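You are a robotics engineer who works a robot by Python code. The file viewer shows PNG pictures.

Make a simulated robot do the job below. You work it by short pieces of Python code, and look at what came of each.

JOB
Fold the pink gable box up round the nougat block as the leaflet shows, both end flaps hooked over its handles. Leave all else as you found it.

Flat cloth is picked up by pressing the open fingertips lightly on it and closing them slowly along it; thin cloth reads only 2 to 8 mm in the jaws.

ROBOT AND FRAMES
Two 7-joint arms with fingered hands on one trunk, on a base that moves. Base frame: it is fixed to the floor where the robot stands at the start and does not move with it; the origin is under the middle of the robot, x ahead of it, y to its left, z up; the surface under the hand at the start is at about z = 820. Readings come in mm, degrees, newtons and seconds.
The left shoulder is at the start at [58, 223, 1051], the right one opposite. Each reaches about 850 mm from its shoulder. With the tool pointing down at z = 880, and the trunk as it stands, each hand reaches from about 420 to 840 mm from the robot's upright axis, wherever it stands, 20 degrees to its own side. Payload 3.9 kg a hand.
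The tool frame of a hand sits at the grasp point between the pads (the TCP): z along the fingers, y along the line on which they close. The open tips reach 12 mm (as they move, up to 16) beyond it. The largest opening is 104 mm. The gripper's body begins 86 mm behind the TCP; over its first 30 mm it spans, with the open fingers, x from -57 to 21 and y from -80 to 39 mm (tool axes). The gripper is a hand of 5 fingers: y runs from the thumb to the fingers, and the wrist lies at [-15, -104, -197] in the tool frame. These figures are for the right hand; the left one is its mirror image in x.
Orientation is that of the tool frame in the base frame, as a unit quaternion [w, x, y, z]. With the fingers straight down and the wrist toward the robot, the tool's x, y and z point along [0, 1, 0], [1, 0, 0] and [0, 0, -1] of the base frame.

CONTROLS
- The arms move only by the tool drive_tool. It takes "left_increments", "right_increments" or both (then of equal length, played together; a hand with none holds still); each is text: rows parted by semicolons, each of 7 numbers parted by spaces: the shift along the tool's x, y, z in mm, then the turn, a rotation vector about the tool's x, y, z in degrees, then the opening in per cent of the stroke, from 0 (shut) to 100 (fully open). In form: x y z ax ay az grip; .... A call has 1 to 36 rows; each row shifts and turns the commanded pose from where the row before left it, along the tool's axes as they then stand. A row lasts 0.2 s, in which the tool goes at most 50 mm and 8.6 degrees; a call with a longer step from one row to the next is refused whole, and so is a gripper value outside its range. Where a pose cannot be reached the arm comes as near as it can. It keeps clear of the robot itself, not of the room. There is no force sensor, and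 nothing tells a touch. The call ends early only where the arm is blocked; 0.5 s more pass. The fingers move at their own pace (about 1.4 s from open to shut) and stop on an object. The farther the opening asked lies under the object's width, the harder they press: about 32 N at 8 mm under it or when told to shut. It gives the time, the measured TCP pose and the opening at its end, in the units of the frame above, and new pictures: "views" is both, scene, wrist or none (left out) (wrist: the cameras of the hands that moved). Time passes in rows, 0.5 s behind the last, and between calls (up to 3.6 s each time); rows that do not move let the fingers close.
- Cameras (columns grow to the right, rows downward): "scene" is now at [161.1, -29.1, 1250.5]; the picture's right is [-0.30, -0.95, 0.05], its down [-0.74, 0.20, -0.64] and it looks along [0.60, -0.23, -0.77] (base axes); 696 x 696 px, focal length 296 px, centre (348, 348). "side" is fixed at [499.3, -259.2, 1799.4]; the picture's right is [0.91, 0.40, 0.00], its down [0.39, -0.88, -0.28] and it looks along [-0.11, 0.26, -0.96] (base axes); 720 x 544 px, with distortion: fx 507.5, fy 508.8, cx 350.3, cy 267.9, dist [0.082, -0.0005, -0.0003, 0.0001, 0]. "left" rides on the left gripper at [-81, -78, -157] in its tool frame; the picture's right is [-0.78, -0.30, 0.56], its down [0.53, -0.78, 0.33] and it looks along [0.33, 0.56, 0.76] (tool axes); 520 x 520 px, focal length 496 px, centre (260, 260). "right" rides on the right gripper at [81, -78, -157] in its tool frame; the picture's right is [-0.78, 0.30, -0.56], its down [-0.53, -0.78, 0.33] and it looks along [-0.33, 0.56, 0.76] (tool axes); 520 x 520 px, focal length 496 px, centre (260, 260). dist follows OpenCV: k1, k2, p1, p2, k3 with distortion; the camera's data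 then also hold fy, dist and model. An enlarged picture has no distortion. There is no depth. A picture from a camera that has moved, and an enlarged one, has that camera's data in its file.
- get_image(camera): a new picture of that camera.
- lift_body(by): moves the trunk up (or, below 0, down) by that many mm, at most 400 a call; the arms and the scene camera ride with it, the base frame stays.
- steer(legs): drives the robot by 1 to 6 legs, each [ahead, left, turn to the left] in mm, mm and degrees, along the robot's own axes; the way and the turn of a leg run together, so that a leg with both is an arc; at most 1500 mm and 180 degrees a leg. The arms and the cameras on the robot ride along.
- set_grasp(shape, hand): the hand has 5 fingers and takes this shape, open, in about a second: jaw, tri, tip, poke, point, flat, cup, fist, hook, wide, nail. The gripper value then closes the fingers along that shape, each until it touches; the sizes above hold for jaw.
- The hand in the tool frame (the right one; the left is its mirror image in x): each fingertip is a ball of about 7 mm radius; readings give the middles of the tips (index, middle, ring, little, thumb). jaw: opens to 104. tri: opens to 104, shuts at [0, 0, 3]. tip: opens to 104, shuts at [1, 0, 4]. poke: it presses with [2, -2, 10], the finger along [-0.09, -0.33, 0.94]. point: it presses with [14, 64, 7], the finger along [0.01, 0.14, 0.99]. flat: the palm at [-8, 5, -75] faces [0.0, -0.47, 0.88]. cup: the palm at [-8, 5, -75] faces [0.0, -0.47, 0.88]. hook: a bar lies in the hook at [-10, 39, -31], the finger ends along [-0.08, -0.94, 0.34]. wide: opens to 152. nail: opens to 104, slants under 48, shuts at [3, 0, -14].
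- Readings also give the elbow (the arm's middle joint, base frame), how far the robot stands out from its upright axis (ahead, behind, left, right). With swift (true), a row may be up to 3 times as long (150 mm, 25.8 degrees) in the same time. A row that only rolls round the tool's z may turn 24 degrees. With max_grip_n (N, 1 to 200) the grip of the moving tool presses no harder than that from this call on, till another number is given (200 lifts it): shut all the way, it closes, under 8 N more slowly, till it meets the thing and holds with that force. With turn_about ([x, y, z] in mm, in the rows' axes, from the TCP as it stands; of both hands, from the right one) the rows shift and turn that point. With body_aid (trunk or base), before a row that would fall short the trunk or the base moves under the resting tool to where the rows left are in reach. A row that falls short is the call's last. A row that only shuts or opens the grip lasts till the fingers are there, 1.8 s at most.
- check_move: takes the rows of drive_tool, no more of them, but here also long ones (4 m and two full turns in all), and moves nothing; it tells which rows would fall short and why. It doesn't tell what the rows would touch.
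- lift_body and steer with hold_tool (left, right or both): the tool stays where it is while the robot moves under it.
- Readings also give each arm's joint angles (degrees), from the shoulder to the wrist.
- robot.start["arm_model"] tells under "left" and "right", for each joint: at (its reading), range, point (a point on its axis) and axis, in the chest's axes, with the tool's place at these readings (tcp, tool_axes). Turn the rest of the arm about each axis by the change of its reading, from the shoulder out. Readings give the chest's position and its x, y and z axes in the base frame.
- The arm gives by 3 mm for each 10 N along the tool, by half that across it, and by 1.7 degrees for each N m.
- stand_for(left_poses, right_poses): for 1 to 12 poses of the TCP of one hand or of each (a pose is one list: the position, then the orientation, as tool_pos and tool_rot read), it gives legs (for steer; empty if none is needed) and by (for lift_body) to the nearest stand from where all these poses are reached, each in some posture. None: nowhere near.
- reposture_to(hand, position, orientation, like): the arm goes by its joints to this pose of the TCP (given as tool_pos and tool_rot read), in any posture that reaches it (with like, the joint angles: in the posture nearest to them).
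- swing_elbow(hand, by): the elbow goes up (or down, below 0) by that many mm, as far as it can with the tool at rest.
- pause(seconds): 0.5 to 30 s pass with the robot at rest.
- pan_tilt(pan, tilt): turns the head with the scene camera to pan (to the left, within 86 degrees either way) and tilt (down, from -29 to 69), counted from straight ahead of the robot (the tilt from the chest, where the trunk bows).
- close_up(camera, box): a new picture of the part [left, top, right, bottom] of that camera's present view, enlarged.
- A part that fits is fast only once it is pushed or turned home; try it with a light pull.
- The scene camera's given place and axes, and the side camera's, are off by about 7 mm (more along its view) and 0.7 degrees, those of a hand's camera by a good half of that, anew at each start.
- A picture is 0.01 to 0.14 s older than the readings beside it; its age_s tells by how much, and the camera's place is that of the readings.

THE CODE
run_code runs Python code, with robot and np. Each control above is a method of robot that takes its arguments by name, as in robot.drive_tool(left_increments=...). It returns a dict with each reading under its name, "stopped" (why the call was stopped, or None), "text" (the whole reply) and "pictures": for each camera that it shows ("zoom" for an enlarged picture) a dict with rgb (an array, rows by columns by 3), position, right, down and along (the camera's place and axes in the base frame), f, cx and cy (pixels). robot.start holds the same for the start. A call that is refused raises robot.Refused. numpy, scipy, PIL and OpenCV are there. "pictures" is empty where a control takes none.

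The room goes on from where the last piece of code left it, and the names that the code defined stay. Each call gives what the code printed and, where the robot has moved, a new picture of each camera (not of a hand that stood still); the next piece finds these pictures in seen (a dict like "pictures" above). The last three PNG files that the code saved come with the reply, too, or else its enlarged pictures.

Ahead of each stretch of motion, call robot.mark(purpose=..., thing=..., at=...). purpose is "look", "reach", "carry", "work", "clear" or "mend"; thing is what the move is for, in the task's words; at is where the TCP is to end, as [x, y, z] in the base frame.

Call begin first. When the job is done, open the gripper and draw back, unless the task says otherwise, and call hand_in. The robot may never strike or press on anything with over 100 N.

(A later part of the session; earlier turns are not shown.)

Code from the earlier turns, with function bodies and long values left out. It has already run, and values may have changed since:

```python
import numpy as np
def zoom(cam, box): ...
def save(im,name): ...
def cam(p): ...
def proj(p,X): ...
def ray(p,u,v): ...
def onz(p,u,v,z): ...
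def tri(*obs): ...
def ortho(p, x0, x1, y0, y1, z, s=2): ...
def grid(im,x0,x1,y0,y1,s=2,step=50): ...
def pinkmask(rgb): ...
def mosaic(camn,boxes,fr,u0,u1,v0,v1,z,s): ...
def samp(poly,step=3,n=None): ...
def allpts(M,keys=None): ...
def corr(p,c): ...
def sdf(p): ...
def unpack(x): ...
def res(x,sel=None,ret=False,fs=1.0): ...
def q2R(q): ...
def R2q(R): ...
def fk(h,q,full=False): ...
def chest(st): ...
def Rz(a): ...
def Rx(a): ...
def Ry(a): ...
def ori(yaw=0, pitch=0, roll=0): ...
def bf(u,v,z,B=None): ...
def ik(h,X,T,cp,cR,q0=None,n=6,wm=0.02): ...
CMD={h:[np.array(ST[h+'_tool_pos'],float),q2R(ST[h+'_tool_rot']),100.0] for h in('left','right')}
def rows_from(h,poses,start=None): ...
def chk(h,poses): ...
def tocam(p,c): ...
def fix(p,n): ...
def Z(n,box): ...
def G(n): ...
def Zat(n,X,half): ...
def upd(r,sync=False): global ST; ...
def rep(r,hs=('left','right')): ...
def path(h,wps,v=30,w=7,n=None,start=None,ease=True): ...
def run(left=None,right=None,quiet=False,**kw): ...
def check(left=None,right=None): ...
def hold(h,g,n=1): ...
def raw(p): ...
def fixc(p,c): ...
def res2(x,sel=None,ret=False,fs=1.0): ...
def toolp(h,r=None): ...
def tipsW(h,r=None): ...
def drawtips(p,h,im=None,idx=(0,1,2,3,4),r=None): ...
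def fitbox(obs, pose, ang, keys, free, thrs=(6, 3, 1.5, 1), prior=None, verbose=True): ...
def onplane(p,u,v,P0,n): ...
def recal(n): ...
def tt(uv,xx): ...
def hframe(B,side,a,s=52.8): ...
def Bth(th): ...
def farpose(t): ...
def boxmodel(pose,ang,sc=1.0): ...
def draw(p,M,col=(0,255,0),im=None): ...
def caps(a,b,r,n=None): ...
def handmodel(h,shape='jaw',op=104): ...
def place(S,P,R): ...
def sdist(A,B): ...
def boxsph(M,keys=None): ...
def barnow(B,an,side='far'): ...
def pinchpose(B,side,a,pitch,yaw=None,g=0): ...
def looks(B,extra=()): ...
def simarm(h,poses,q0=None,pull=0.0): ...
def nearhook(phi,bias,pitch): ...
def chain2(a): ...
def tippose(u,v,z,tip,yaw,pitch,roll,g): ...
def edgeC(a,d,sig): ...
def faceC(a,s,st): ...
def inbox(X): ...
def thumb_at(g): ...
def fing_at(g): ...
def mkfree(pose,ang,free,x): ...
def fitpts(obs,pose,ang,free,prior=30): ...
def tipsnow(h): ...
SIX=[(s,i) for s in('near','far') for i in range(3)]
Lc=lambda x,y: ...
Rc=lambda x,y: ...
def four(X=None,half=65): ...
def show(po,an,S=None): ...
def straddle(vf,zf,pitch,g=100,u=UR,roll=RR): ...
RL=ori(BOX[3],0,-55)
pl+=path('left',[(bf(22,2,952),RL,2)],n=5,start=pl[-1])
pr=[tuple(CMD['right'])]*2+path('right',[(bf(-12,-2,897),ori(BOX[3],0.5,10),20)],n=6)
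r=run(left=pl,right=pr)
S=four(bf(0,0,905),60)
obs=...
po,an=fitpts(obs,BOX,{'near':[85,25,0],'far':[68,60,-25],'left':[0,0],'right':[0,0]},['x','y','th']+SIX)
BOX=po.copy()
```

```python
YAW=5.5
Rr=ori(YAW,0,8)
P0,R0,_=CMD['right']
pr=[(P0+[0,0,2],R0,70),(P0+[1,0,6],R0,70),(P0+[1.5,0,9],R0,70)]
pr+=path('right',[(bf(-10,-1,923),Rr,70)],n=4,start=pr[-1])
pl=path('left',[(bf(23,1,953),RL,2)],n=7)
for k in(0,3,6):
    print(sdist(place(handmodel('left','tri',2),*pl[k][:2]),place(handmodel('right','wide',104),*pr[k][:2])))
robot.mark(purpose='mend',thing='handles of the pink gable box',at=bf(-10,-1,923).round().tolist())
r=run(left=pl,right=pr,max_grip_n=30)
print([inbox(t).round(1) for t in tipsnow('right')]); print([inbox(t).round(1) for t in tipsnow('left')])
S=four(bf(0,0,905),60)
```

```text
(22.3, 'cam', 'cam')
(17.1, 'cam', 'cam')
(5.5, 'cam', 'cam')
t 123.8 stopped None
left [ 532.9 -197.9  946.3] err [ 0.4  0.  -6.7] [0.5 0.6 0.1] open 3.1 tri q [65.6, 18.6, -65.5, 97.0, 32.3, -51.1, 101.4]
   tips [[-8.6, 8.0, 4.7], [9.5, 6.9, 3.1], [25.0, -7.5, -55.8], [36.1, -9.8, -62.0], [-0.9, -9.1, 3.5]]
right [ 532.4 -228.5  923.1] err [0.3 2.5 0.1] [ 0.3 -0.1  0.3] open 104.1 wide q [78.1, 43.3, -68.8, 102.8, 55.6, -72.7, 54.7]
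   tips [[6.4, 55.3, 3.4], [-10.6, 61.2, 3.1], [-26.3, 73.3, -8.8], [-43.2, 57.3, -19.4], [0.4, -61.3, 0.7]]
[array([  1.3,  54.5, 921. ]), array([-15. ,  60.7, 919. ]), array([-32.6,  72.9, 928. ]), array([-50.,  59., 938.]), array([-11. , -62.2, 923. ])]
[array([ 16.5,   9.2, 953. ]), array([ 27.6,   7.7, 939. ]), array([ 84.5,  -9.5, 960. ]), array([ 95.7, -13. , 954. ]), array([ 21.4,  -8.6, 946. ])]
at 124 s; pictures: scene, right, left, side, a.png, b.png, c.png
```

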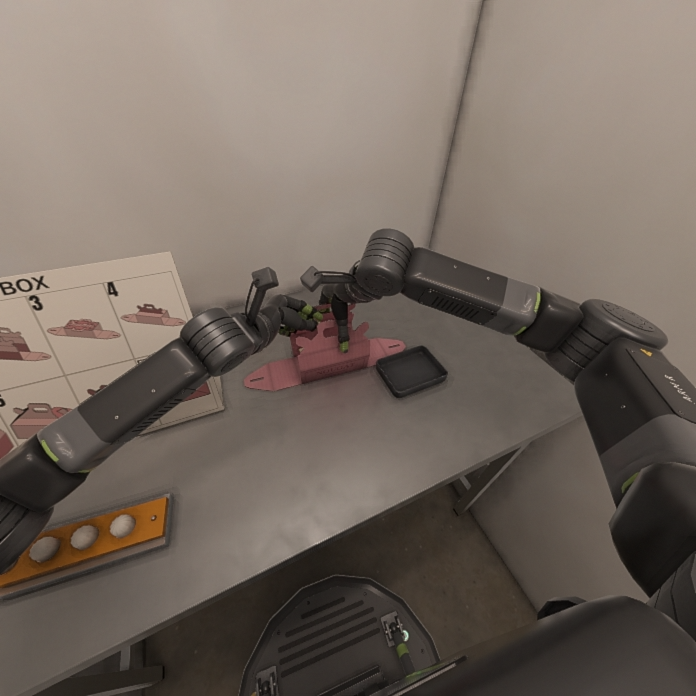

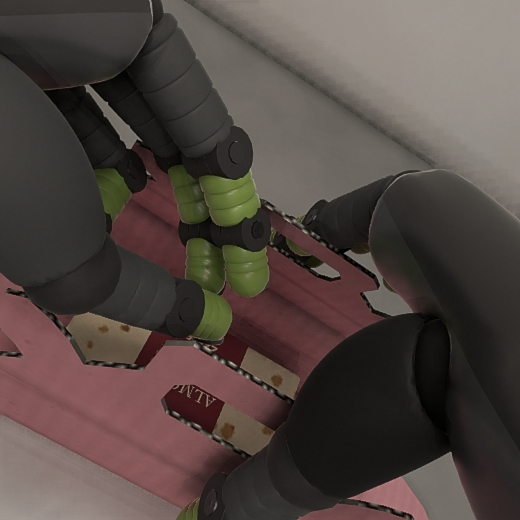

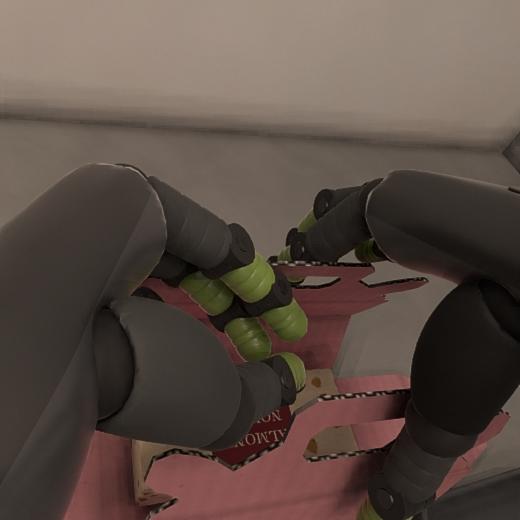

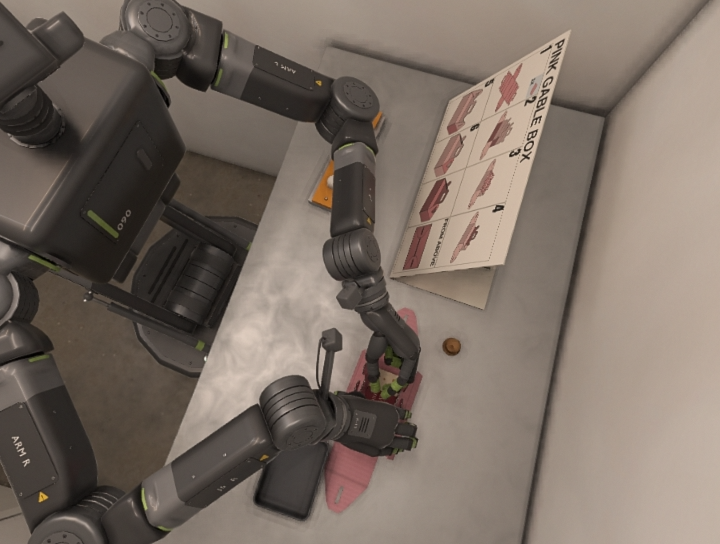

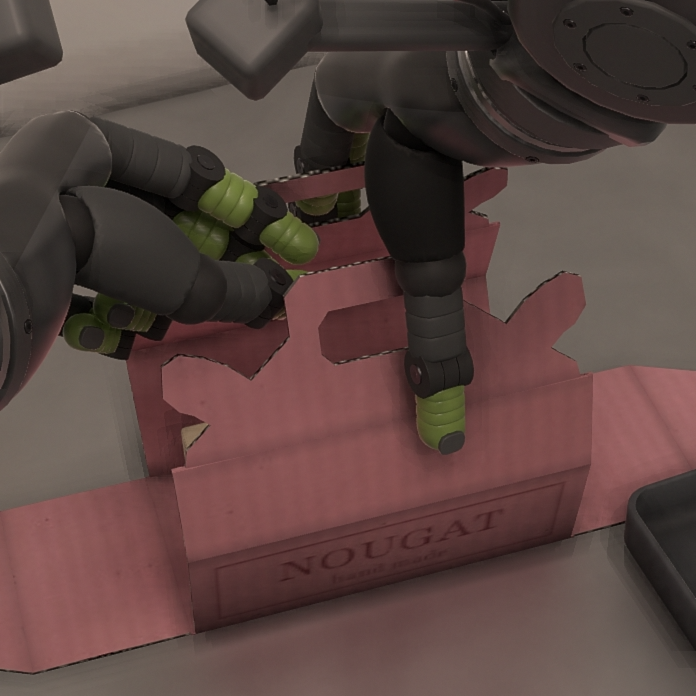

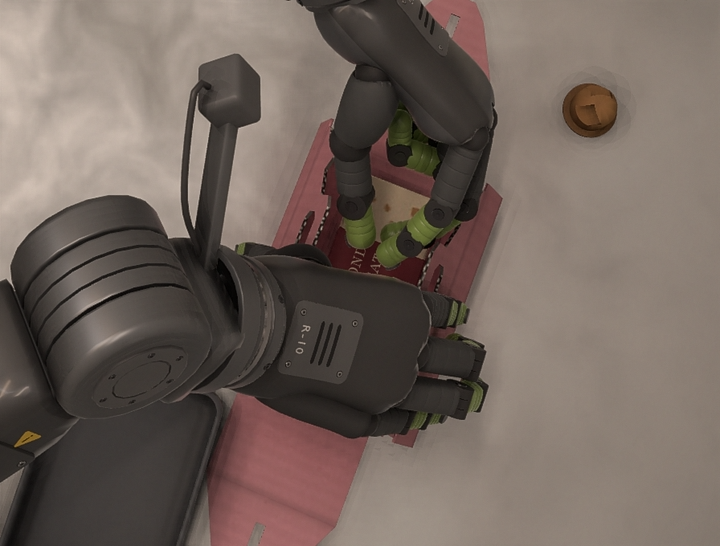

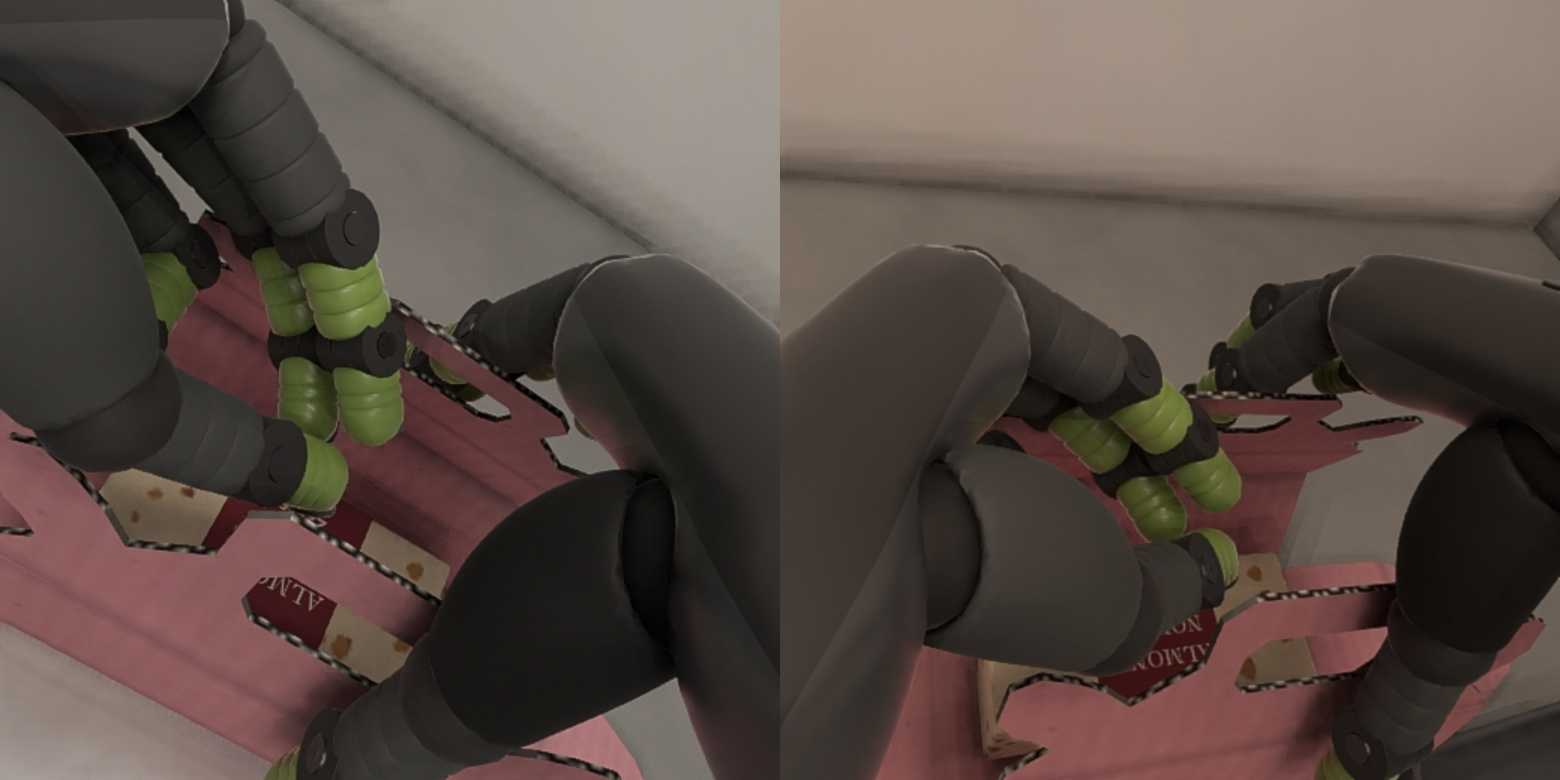

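```python
obs=[(S[0],'near_w1',0,(194,633)),(S[0],'near_w1',1,(188,563)),(S[0],'near_r1',1,(173,469)),(S[0],'near_w2',0,(573,537)),(S[0],'near_w2',1,(590,466)),(S[0],'near_r2',1,(593,374)),
(S[0],'near_h',10,(252,379)),(S[0],'far_w1',0,(146,478)),(S[0],'near_h',13,(301,275)),(S[0],'near_h',20,(565,271)),(S[0],'far_r2',1,(501,223)),(S[0],'far_w2',1,(485,277)),(S[0],'far_h',21,(508,169)),
(S[2],'near_h',10,Rc(125,546)),(S[2],'near_h',13,Rc(295,516)),(S[2],'far_h',17,Rc(560,468)),(S[2],'far_h',14,Rc(560,411)),(S[3],'far_r2',1,Lc(1361,450)),(S[3],'far_w2',1,Lc(1307,472)),(S[3],'far_h',14,Lc(1337,397)),(S[1],'far_w1',1,(503,196)),(S[3],'near_h',13,Lc(1262,597)),(S[3],'near_h',10,Lc(1133,702))]
po,an=fitpts(obs,BOX,{'near':[75,20,20],'far':[66,45,-5],'left':[0,0],'right':[0,0]},['x','y','th']+SIX)
BOX=po.copy(); M=show(po,an,S)
print([inbox(t).round(1) for t in tipsnow('right')]); print([inbox(t).round(1) for t in tipsnow('left')])
```

```text
resid [0.3 0.5 1.1 0.5 1.3 0.7 0.9 1.1 1.1 0.5 0.8 2.2 1.4 1.2 0.8 0.6 1.5 1.5
 1.3 1.1 1.4 1.9 2.5]
[ 530.6 -221.   821.3    1.2] {'near': array([77., 23.,  6.]), 'far': array([65., 46., -2.]), 'left': array([0., 0.]), 'right': array([0., 0.])}
near shoulder [ 75.  -53.7 875.3] base [ 75.  -46.4 915.2] hole [ 15.7 -39.1 939.5] [ 15.7 -33.3 958.9] top [ 23.6 -29.2 972.4] ear [ 66.3 -34.6 954.6]
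far shoulder [ 75.   64.3 871.7] base [ 75.   49.5 909.4] hole [ 15.7  41.2 933.4] [ 15.7  34.5 952.6] top [ 23.6  29.9 965.9] ear [ 66.3  36.  948.3]
[array([  2.8,  56.5, 921. ]), array([-13.4,  63.2, 919. ]), array([-30.7,  75.8, 928. ]), array([-48.4,  62.4, 938. ]), array([-12.7, -59.9, 923. ])]
[array([ 16.8,  10.8, 953. ]), array([ 27.8,   9. , 939. ]), array([ 84.2,  -9.8, 960. ]), array([ 95.3, -13.5, 954. ]), array([ 21.1,  -7.1, 946. ])]
at 124 s; pictures: scene, side, a.png, b.png, c.png
```

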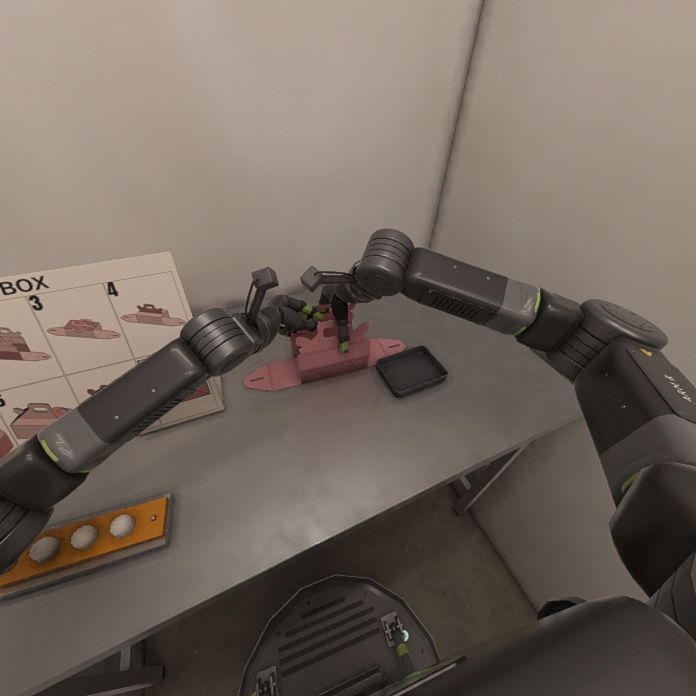

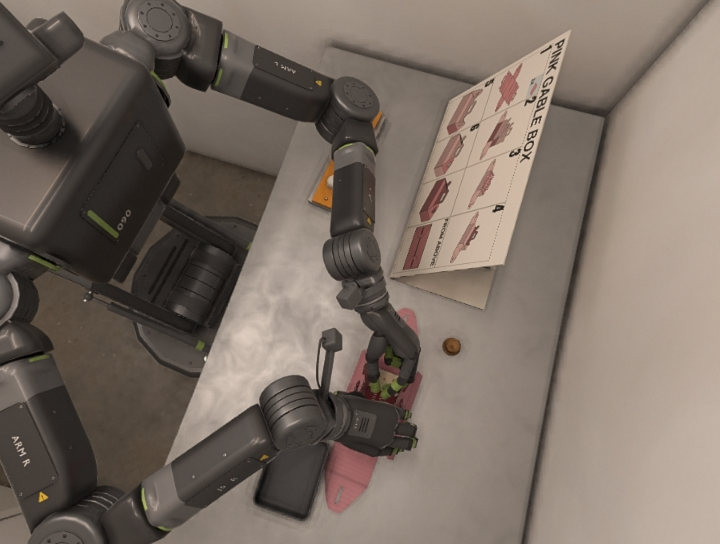

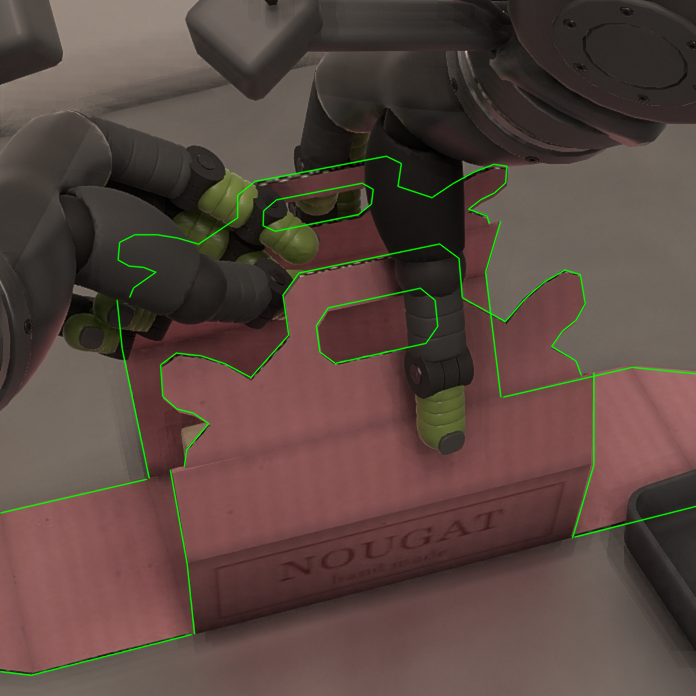

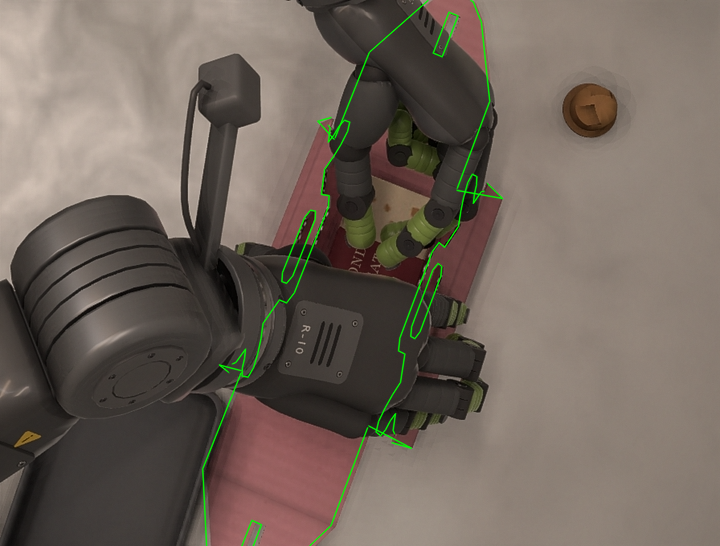

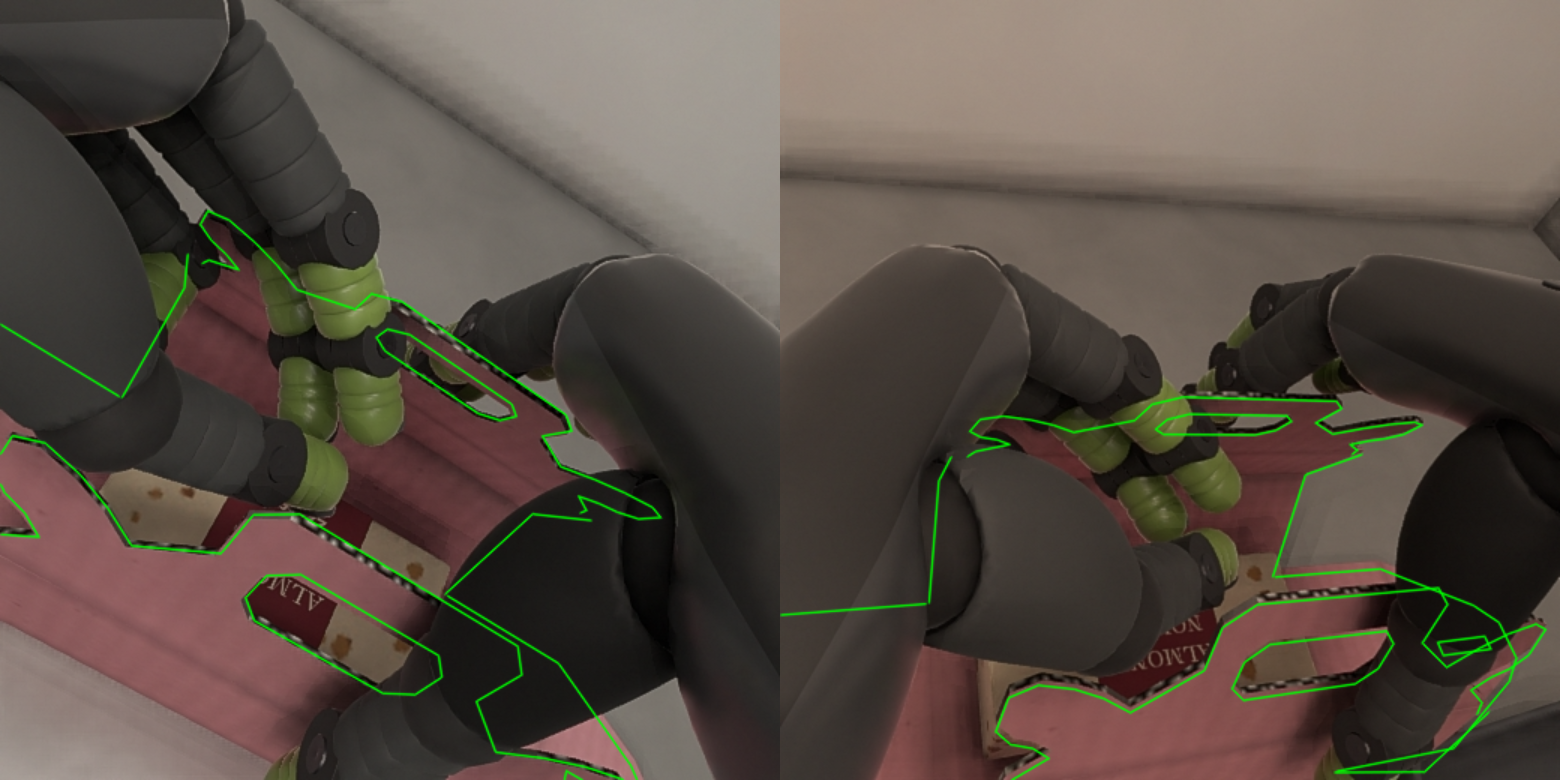

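```python
robot.mark(purpose='work',thing='handles of the pink gable box',at=bf(-9,0,915).round().tolist())
Rr=ori(YAW,0,9)
pr=path('right',[(bf(-9,0,921),Rr,40),(bf(-9,0,916),Rr,18)],n=8)
pl=path('left',[(bf(25,2,955),RL,2),(bf(29,2,958),RL,2)],n=8)
r=run(left=pl,right=pr)
print([inbox(t).round(1) for t in tipsnow('right')]); print([inbox(t).round(1) for t in tipsnow('left')])
S=four(bf(0,0,905),60)
```

```text
t 126.2 stopped None
left [ 532.8 -189.8  955.9] err [ 0.8  2.2 -2.1] [0.3 0.3 0.2] open 2.7 tri q [66.2, 19.8, -64.8, 98.0, 33.5, -51.5, 100.8]
   tips [[-7.9, 6.1, 2.8], [9.2, 6.7, 2.5], [24.4, -7.5, -54.5], [36.1, -9.8, -62.0], [-1.2, -4.2, 1.6]]
right [ 528.3 -227.7  912.7] err [-2.5  2.3 -3.3] [-0.1  0.   0. ] open 18.6 wide q [76.7, 43.8, -68.9, 103.5, 55.0, -71.5, 55.4]
   tips [[6.0, 26.8, 3.9], [-10.0, 27.5, 1.6], [-27.2, 35.2, -0.2], [-41.4, 39.8, -12.0], [-1.7, 10.4, -2.7]]
[array([  1.4,  26.5, 914. ]), array([-15.6,  27.1, 912. ]), array([-30.8,  34.8, 913. ]), array([-47. ,  43.4, 922. ]), array([ -7.2,  10.3, 918. ])]
[array([ 23.8,   7.9, 957. ]), array([ 33.8,   8.2, 944. ]), array([ 89.2, -10.7, 964. ]), array([101.3, -13.4, 959. ]), array([ 28.1,  -3. , 952. ])]
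at 127 s; pictures: scene, right, left, side, a.png, b.png, c.png
```

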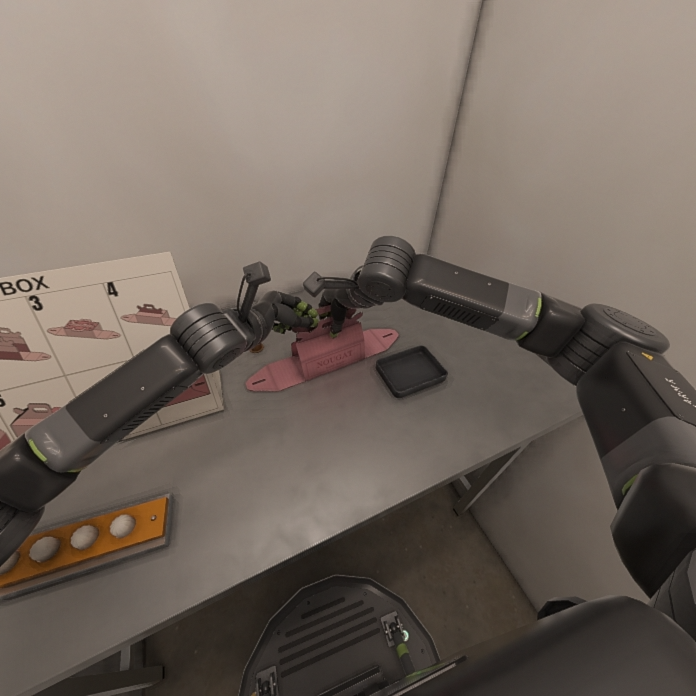

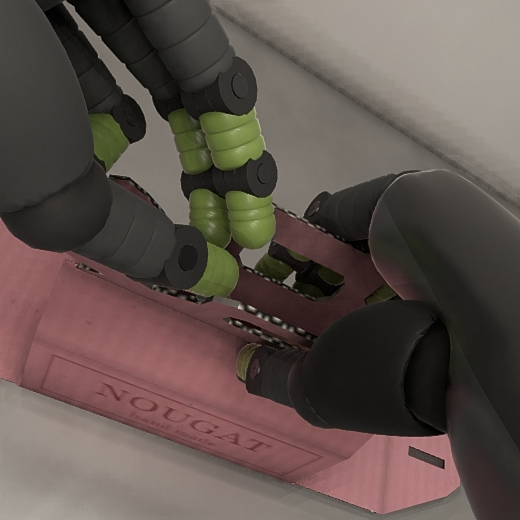

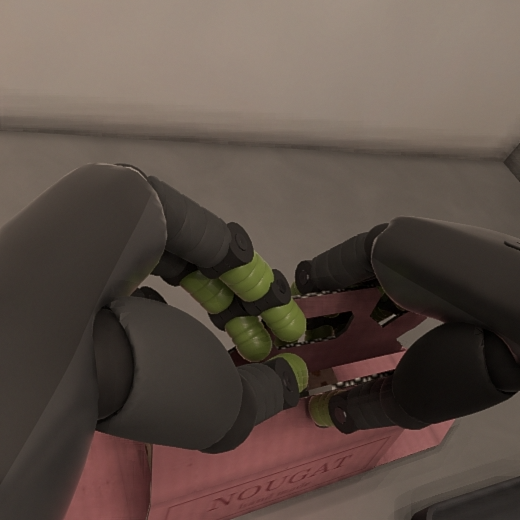

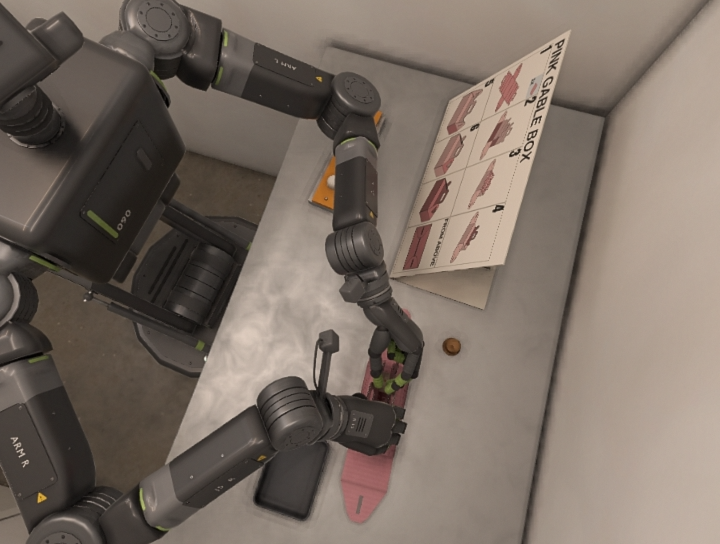

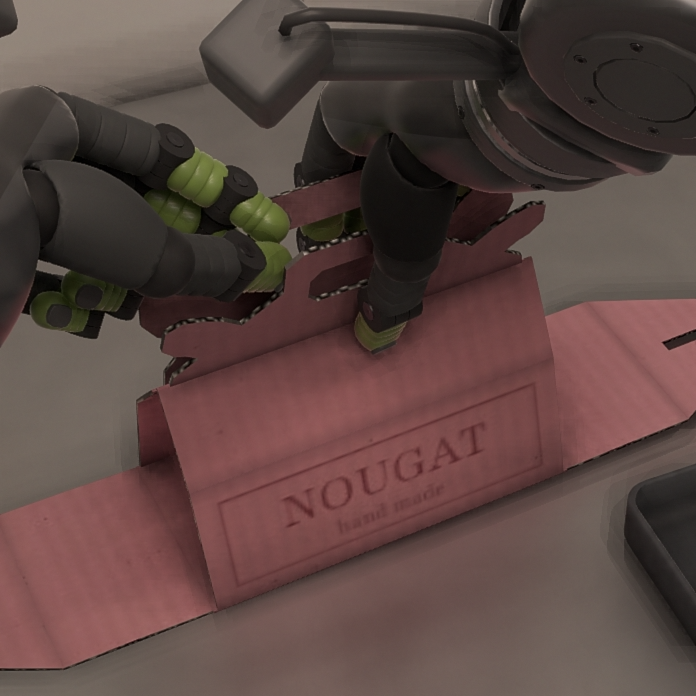

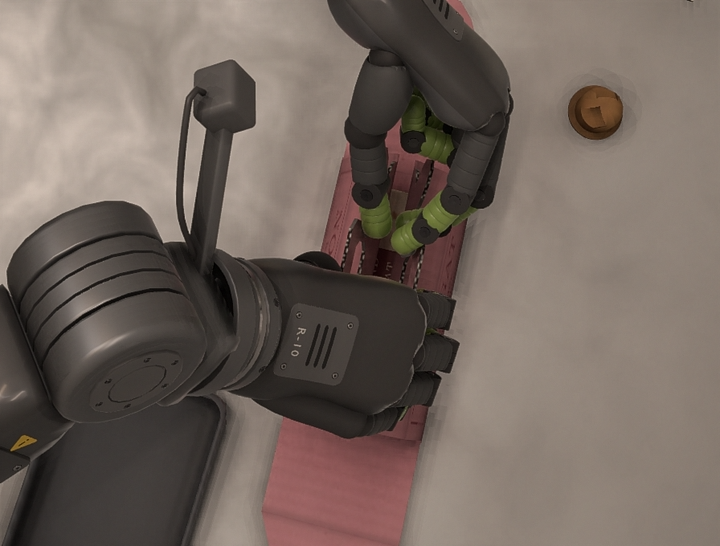

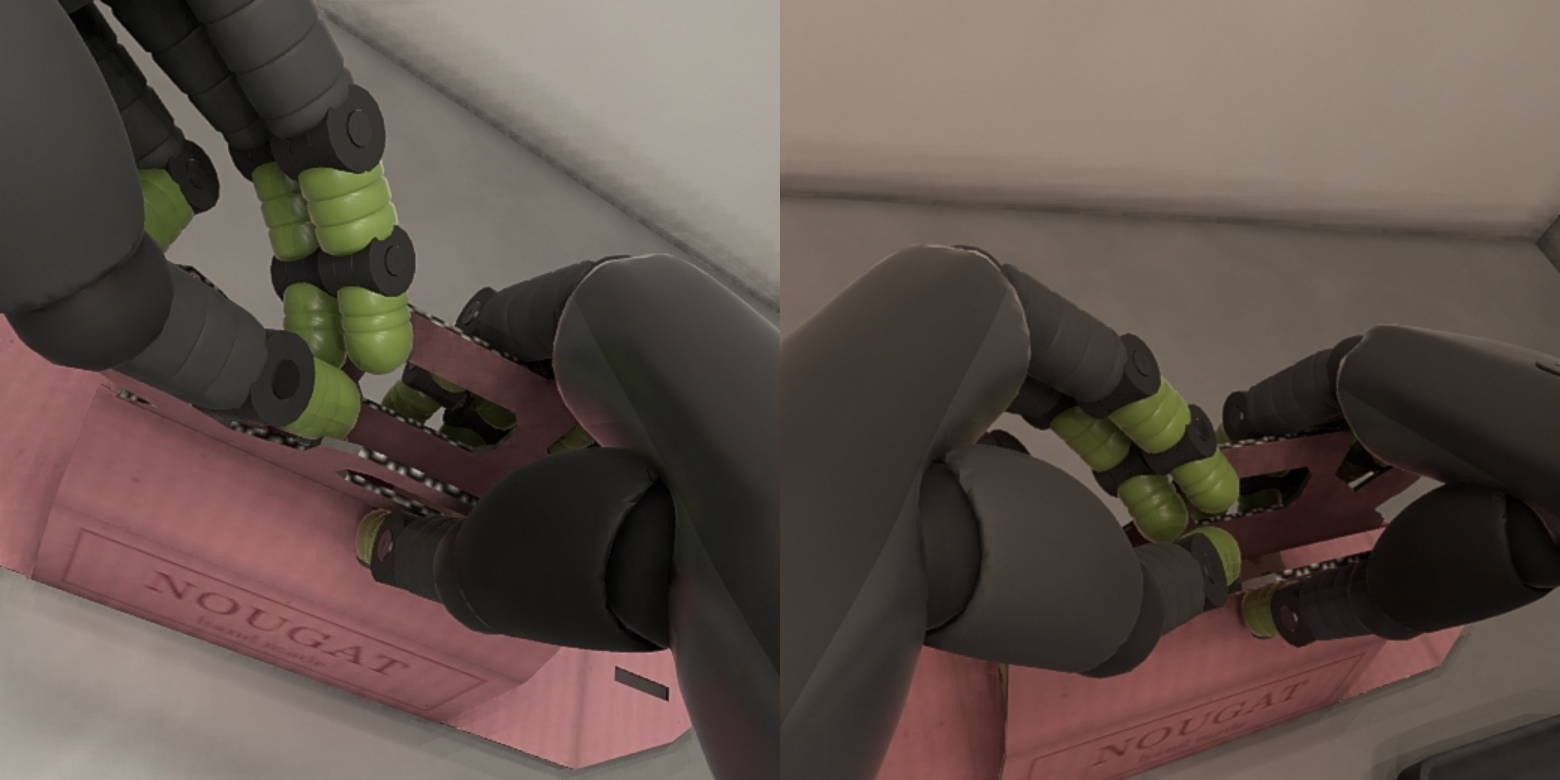

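```python
obs=[(S[0],'near_w1',0,(217,611)),(S[0],'near_w1',1,(191,495)),(S[0],'near_r1',1,(158,388)),(S[0],'near_w2',0,(565,469)),(S[0],'near_w2',1,(554,357)),(S[0],'near_r2',1,(533,257)),
(S[0],'near_h',10,(243,322)),(S[0],'far_w1',0,(139,465)),(S[0],'far_w1',1,(137,401)),(S[0],'near_h',13,(305,256)),(S[0],'near_h',21,(545,203)),(S[0],'near_h',6,(162,335)),
(S[2],'near_w1',0,Rc(33,579)),(S[2],'near_w2',0,Rc(445,724)),(S[2],'near_r1',1,Rc(100,386)),(S[2],'near_h',13,Rc(360,450)),(S[2],'right_w1',1,Rc(574,768)),(S[2],'far_hole',7,Rc(472,448)),(S[3],'far_h',17,Lc(1352,490)),(S[1],'far_w2',1,(421,441)),(S[1],'right_w2',1,(262,510))]
obs[16]=(S[2],'right_w2',1,Rc(574,768)); obs[17]=(S[2],'far_hole',7,Rc(472,448))
po,an=fitpts(obs,np.array([545,-221,821.3,12]),{'near':[105,20,-60],'far':[85,50,-45],'left':[0,0],'right':[0,0]},['x','y','z','th']+SIX)
BOX=po.copy(); M=show(po,an,S)
print([inbox(t).round(1) for t in tipsnow('right')]); print([inbox(t).round(1) for t in tipsnow('left')])
```

```text
resid [0.5 0.5 0.1 2.1 1.2 1.  0.9 1.8 6.4 1.9 0.7 3.  3.3 3.3 2.5 2.2 2.9 1.
 0.8 5.1 1.5]
[ 546.9 -222.6  821.7   11.1] {'near': array([101.,  22., -54.]), 'far': array([100.,  38., -52.]), 'left': array([0., 0.]), 'right': array([0., 0.])}
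near shoulder [ 75.  -30.5 876.1] base [ 75.   -8.1 909.9] hole [ 15.7 -16.9 933.7] [ 15.7 -23.9 952.8] top [ 23.6 -28.7 966. ] ear [ 66.3 -22.3 948.5]
far shoulder [ 75.   31.6 876.3] base [ 75.    1.6 903.5] hole [ 15.7   3.6 928.8] [ 15.7   5.3 949.1] top [ 23.6   6.4 963.1] ear [ 66.3   4.9 944.6]
[array([9.00e-01, 2.47e+01, 9.14e+02]), array([-14. ,  12.6, 911. ]), array([-31.3,  12.3, 913. ]), array([-48.9,  19. , 922. ]), array([ -2.2, -21.8, 913. ])]
[array([ 24.3,  -1.3, 957. ]), array([ 36.3,   0. , 943. ]), array([ 94.5, -11. , 964. ]), array([106.9, -11.7, 959. ]), array([ 33.1, -20. , 952. ])]
at 128 s; pictures: scene, side, a.png, b.png, c.png
```

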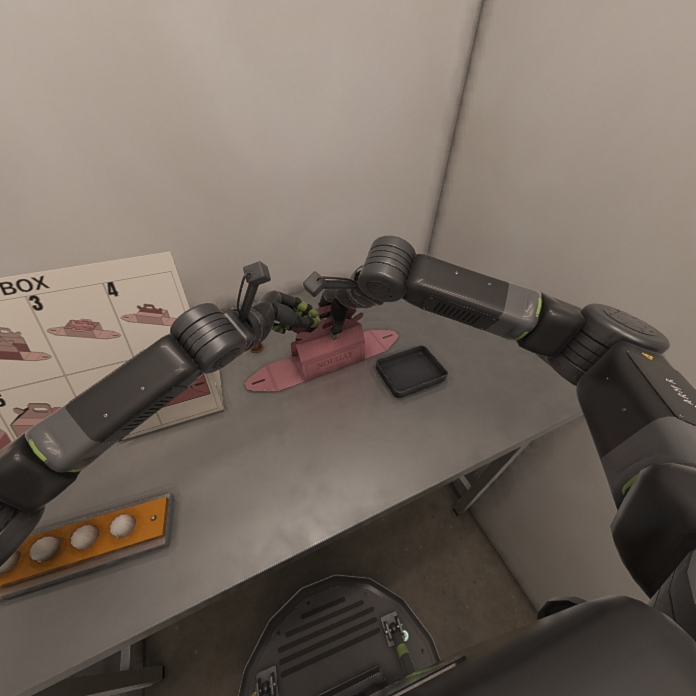

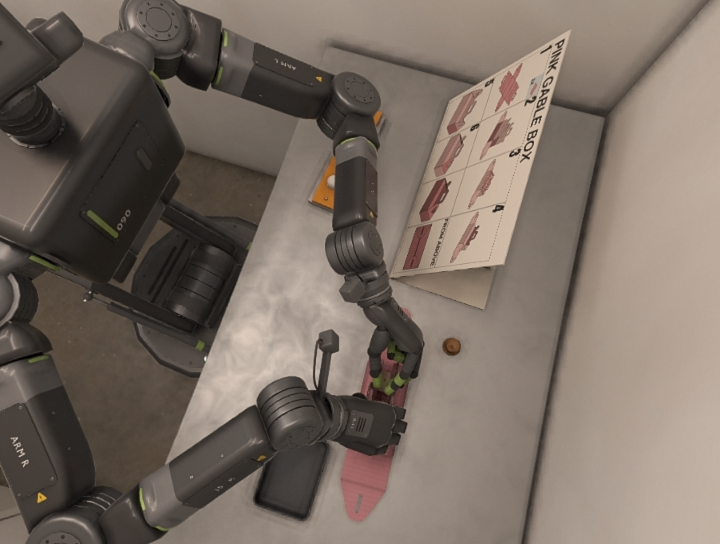

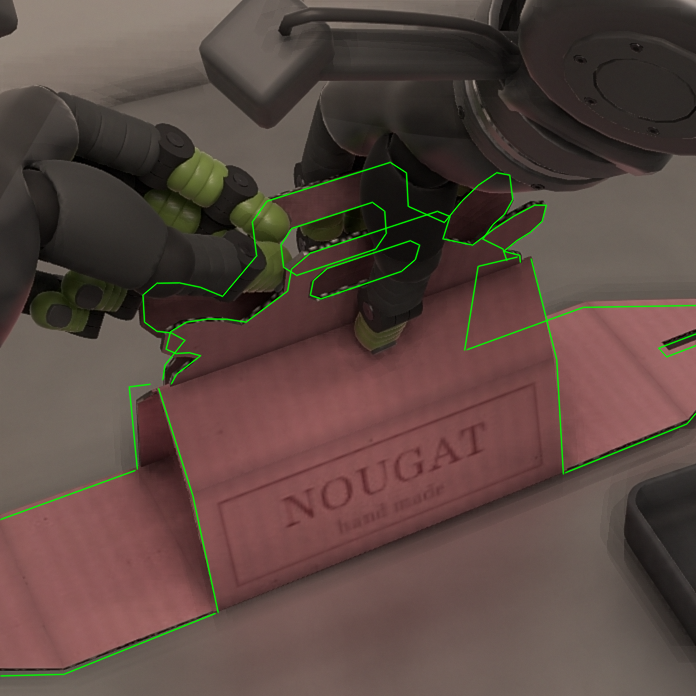

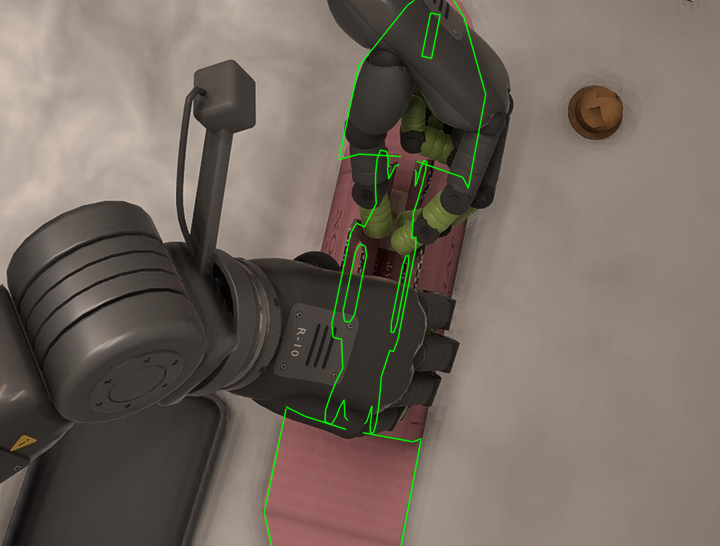

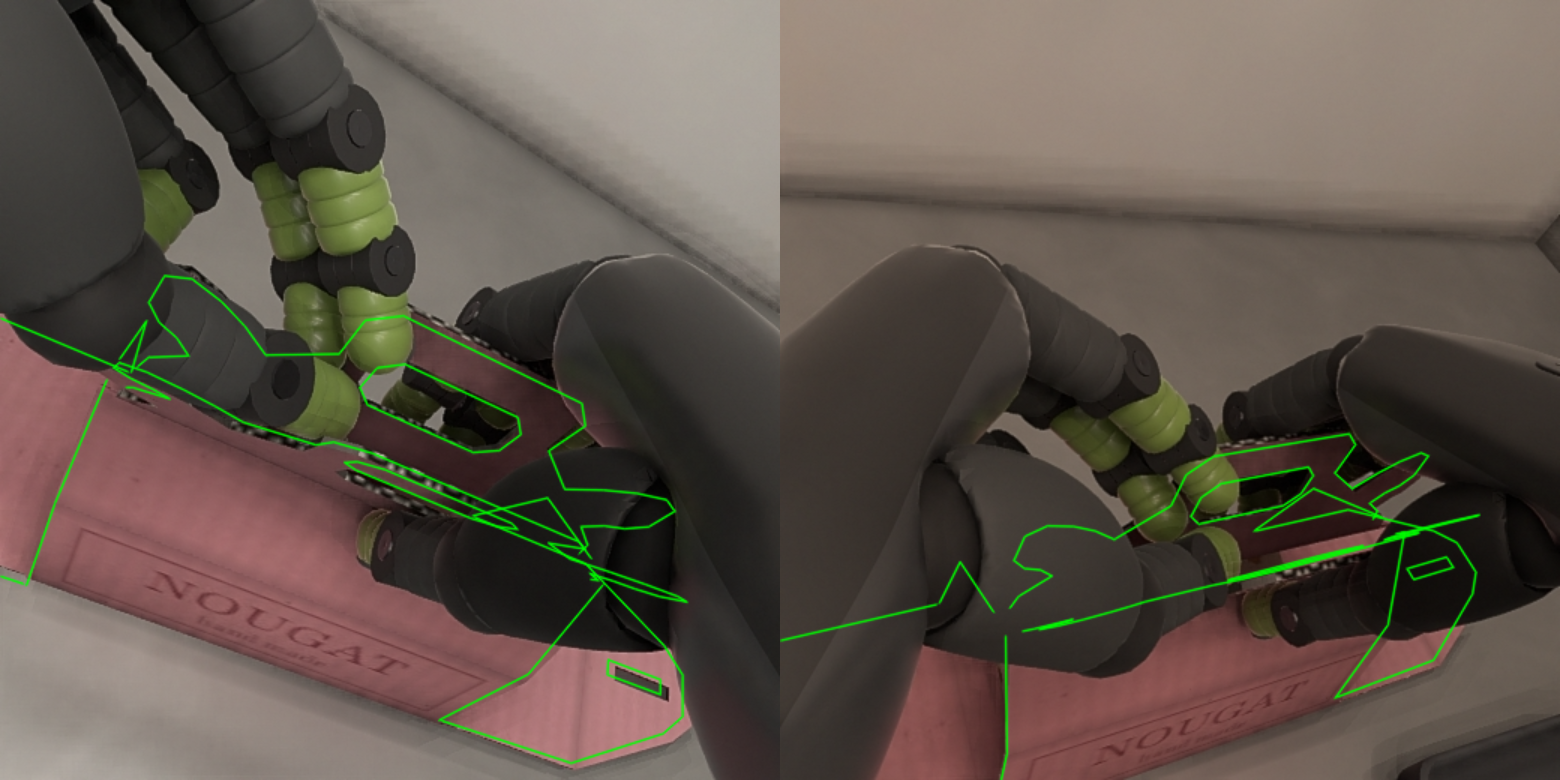

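```python
P,R=toolp('right')
for i in range(3):
    t=tipsnow('right'); print([(R.T@(x-P)).round(0) for x in t])
S=four(bf(0,0,890),60)
t=tipsnow('right'); print([(R.T@(x-P)).round(0) for x in t]); print([inbox(x).round(1) for x in t])
```

```text
[array([ 7., 44., -0.]), array([-10.,  33.,   0.]), array([-26.,  34.,  -4.]), array([-42.,  43., -16.]), array([-1., -2., -0.])]
[array([ 7., 44., -0.]), array([-10.,  33.,   0.]), array([-26.,  34.,  -4.]), array([-42.,  43., -16.]), array([-1., -2., -0.])]
[array([ 7., 44., -0.]), array([-10.,  33.,   0.]), array([-26.,  34.,  -4.]), array([-42.,  43., -16.]), array([-1., -2., -0.])]
[array([ 7., 44., -0.]), array([-10.,  33.,   0.]), array([-26.,  34.,  -4.]), array([-42.,  43., -16.]), array([-1., -2., -0.])]
[array([9.00e-01, 2.47e+01, 9.14e+02]), array([-14. ,  12.6, 911. ]), array([-31.3,  12.3, 913. ]), array([-48.9,  19. , 922. ]), array([ -2.2, -21.8, 913. ])]
at 128 s; pictures: scene, side, a.png, b.png, c.png
```

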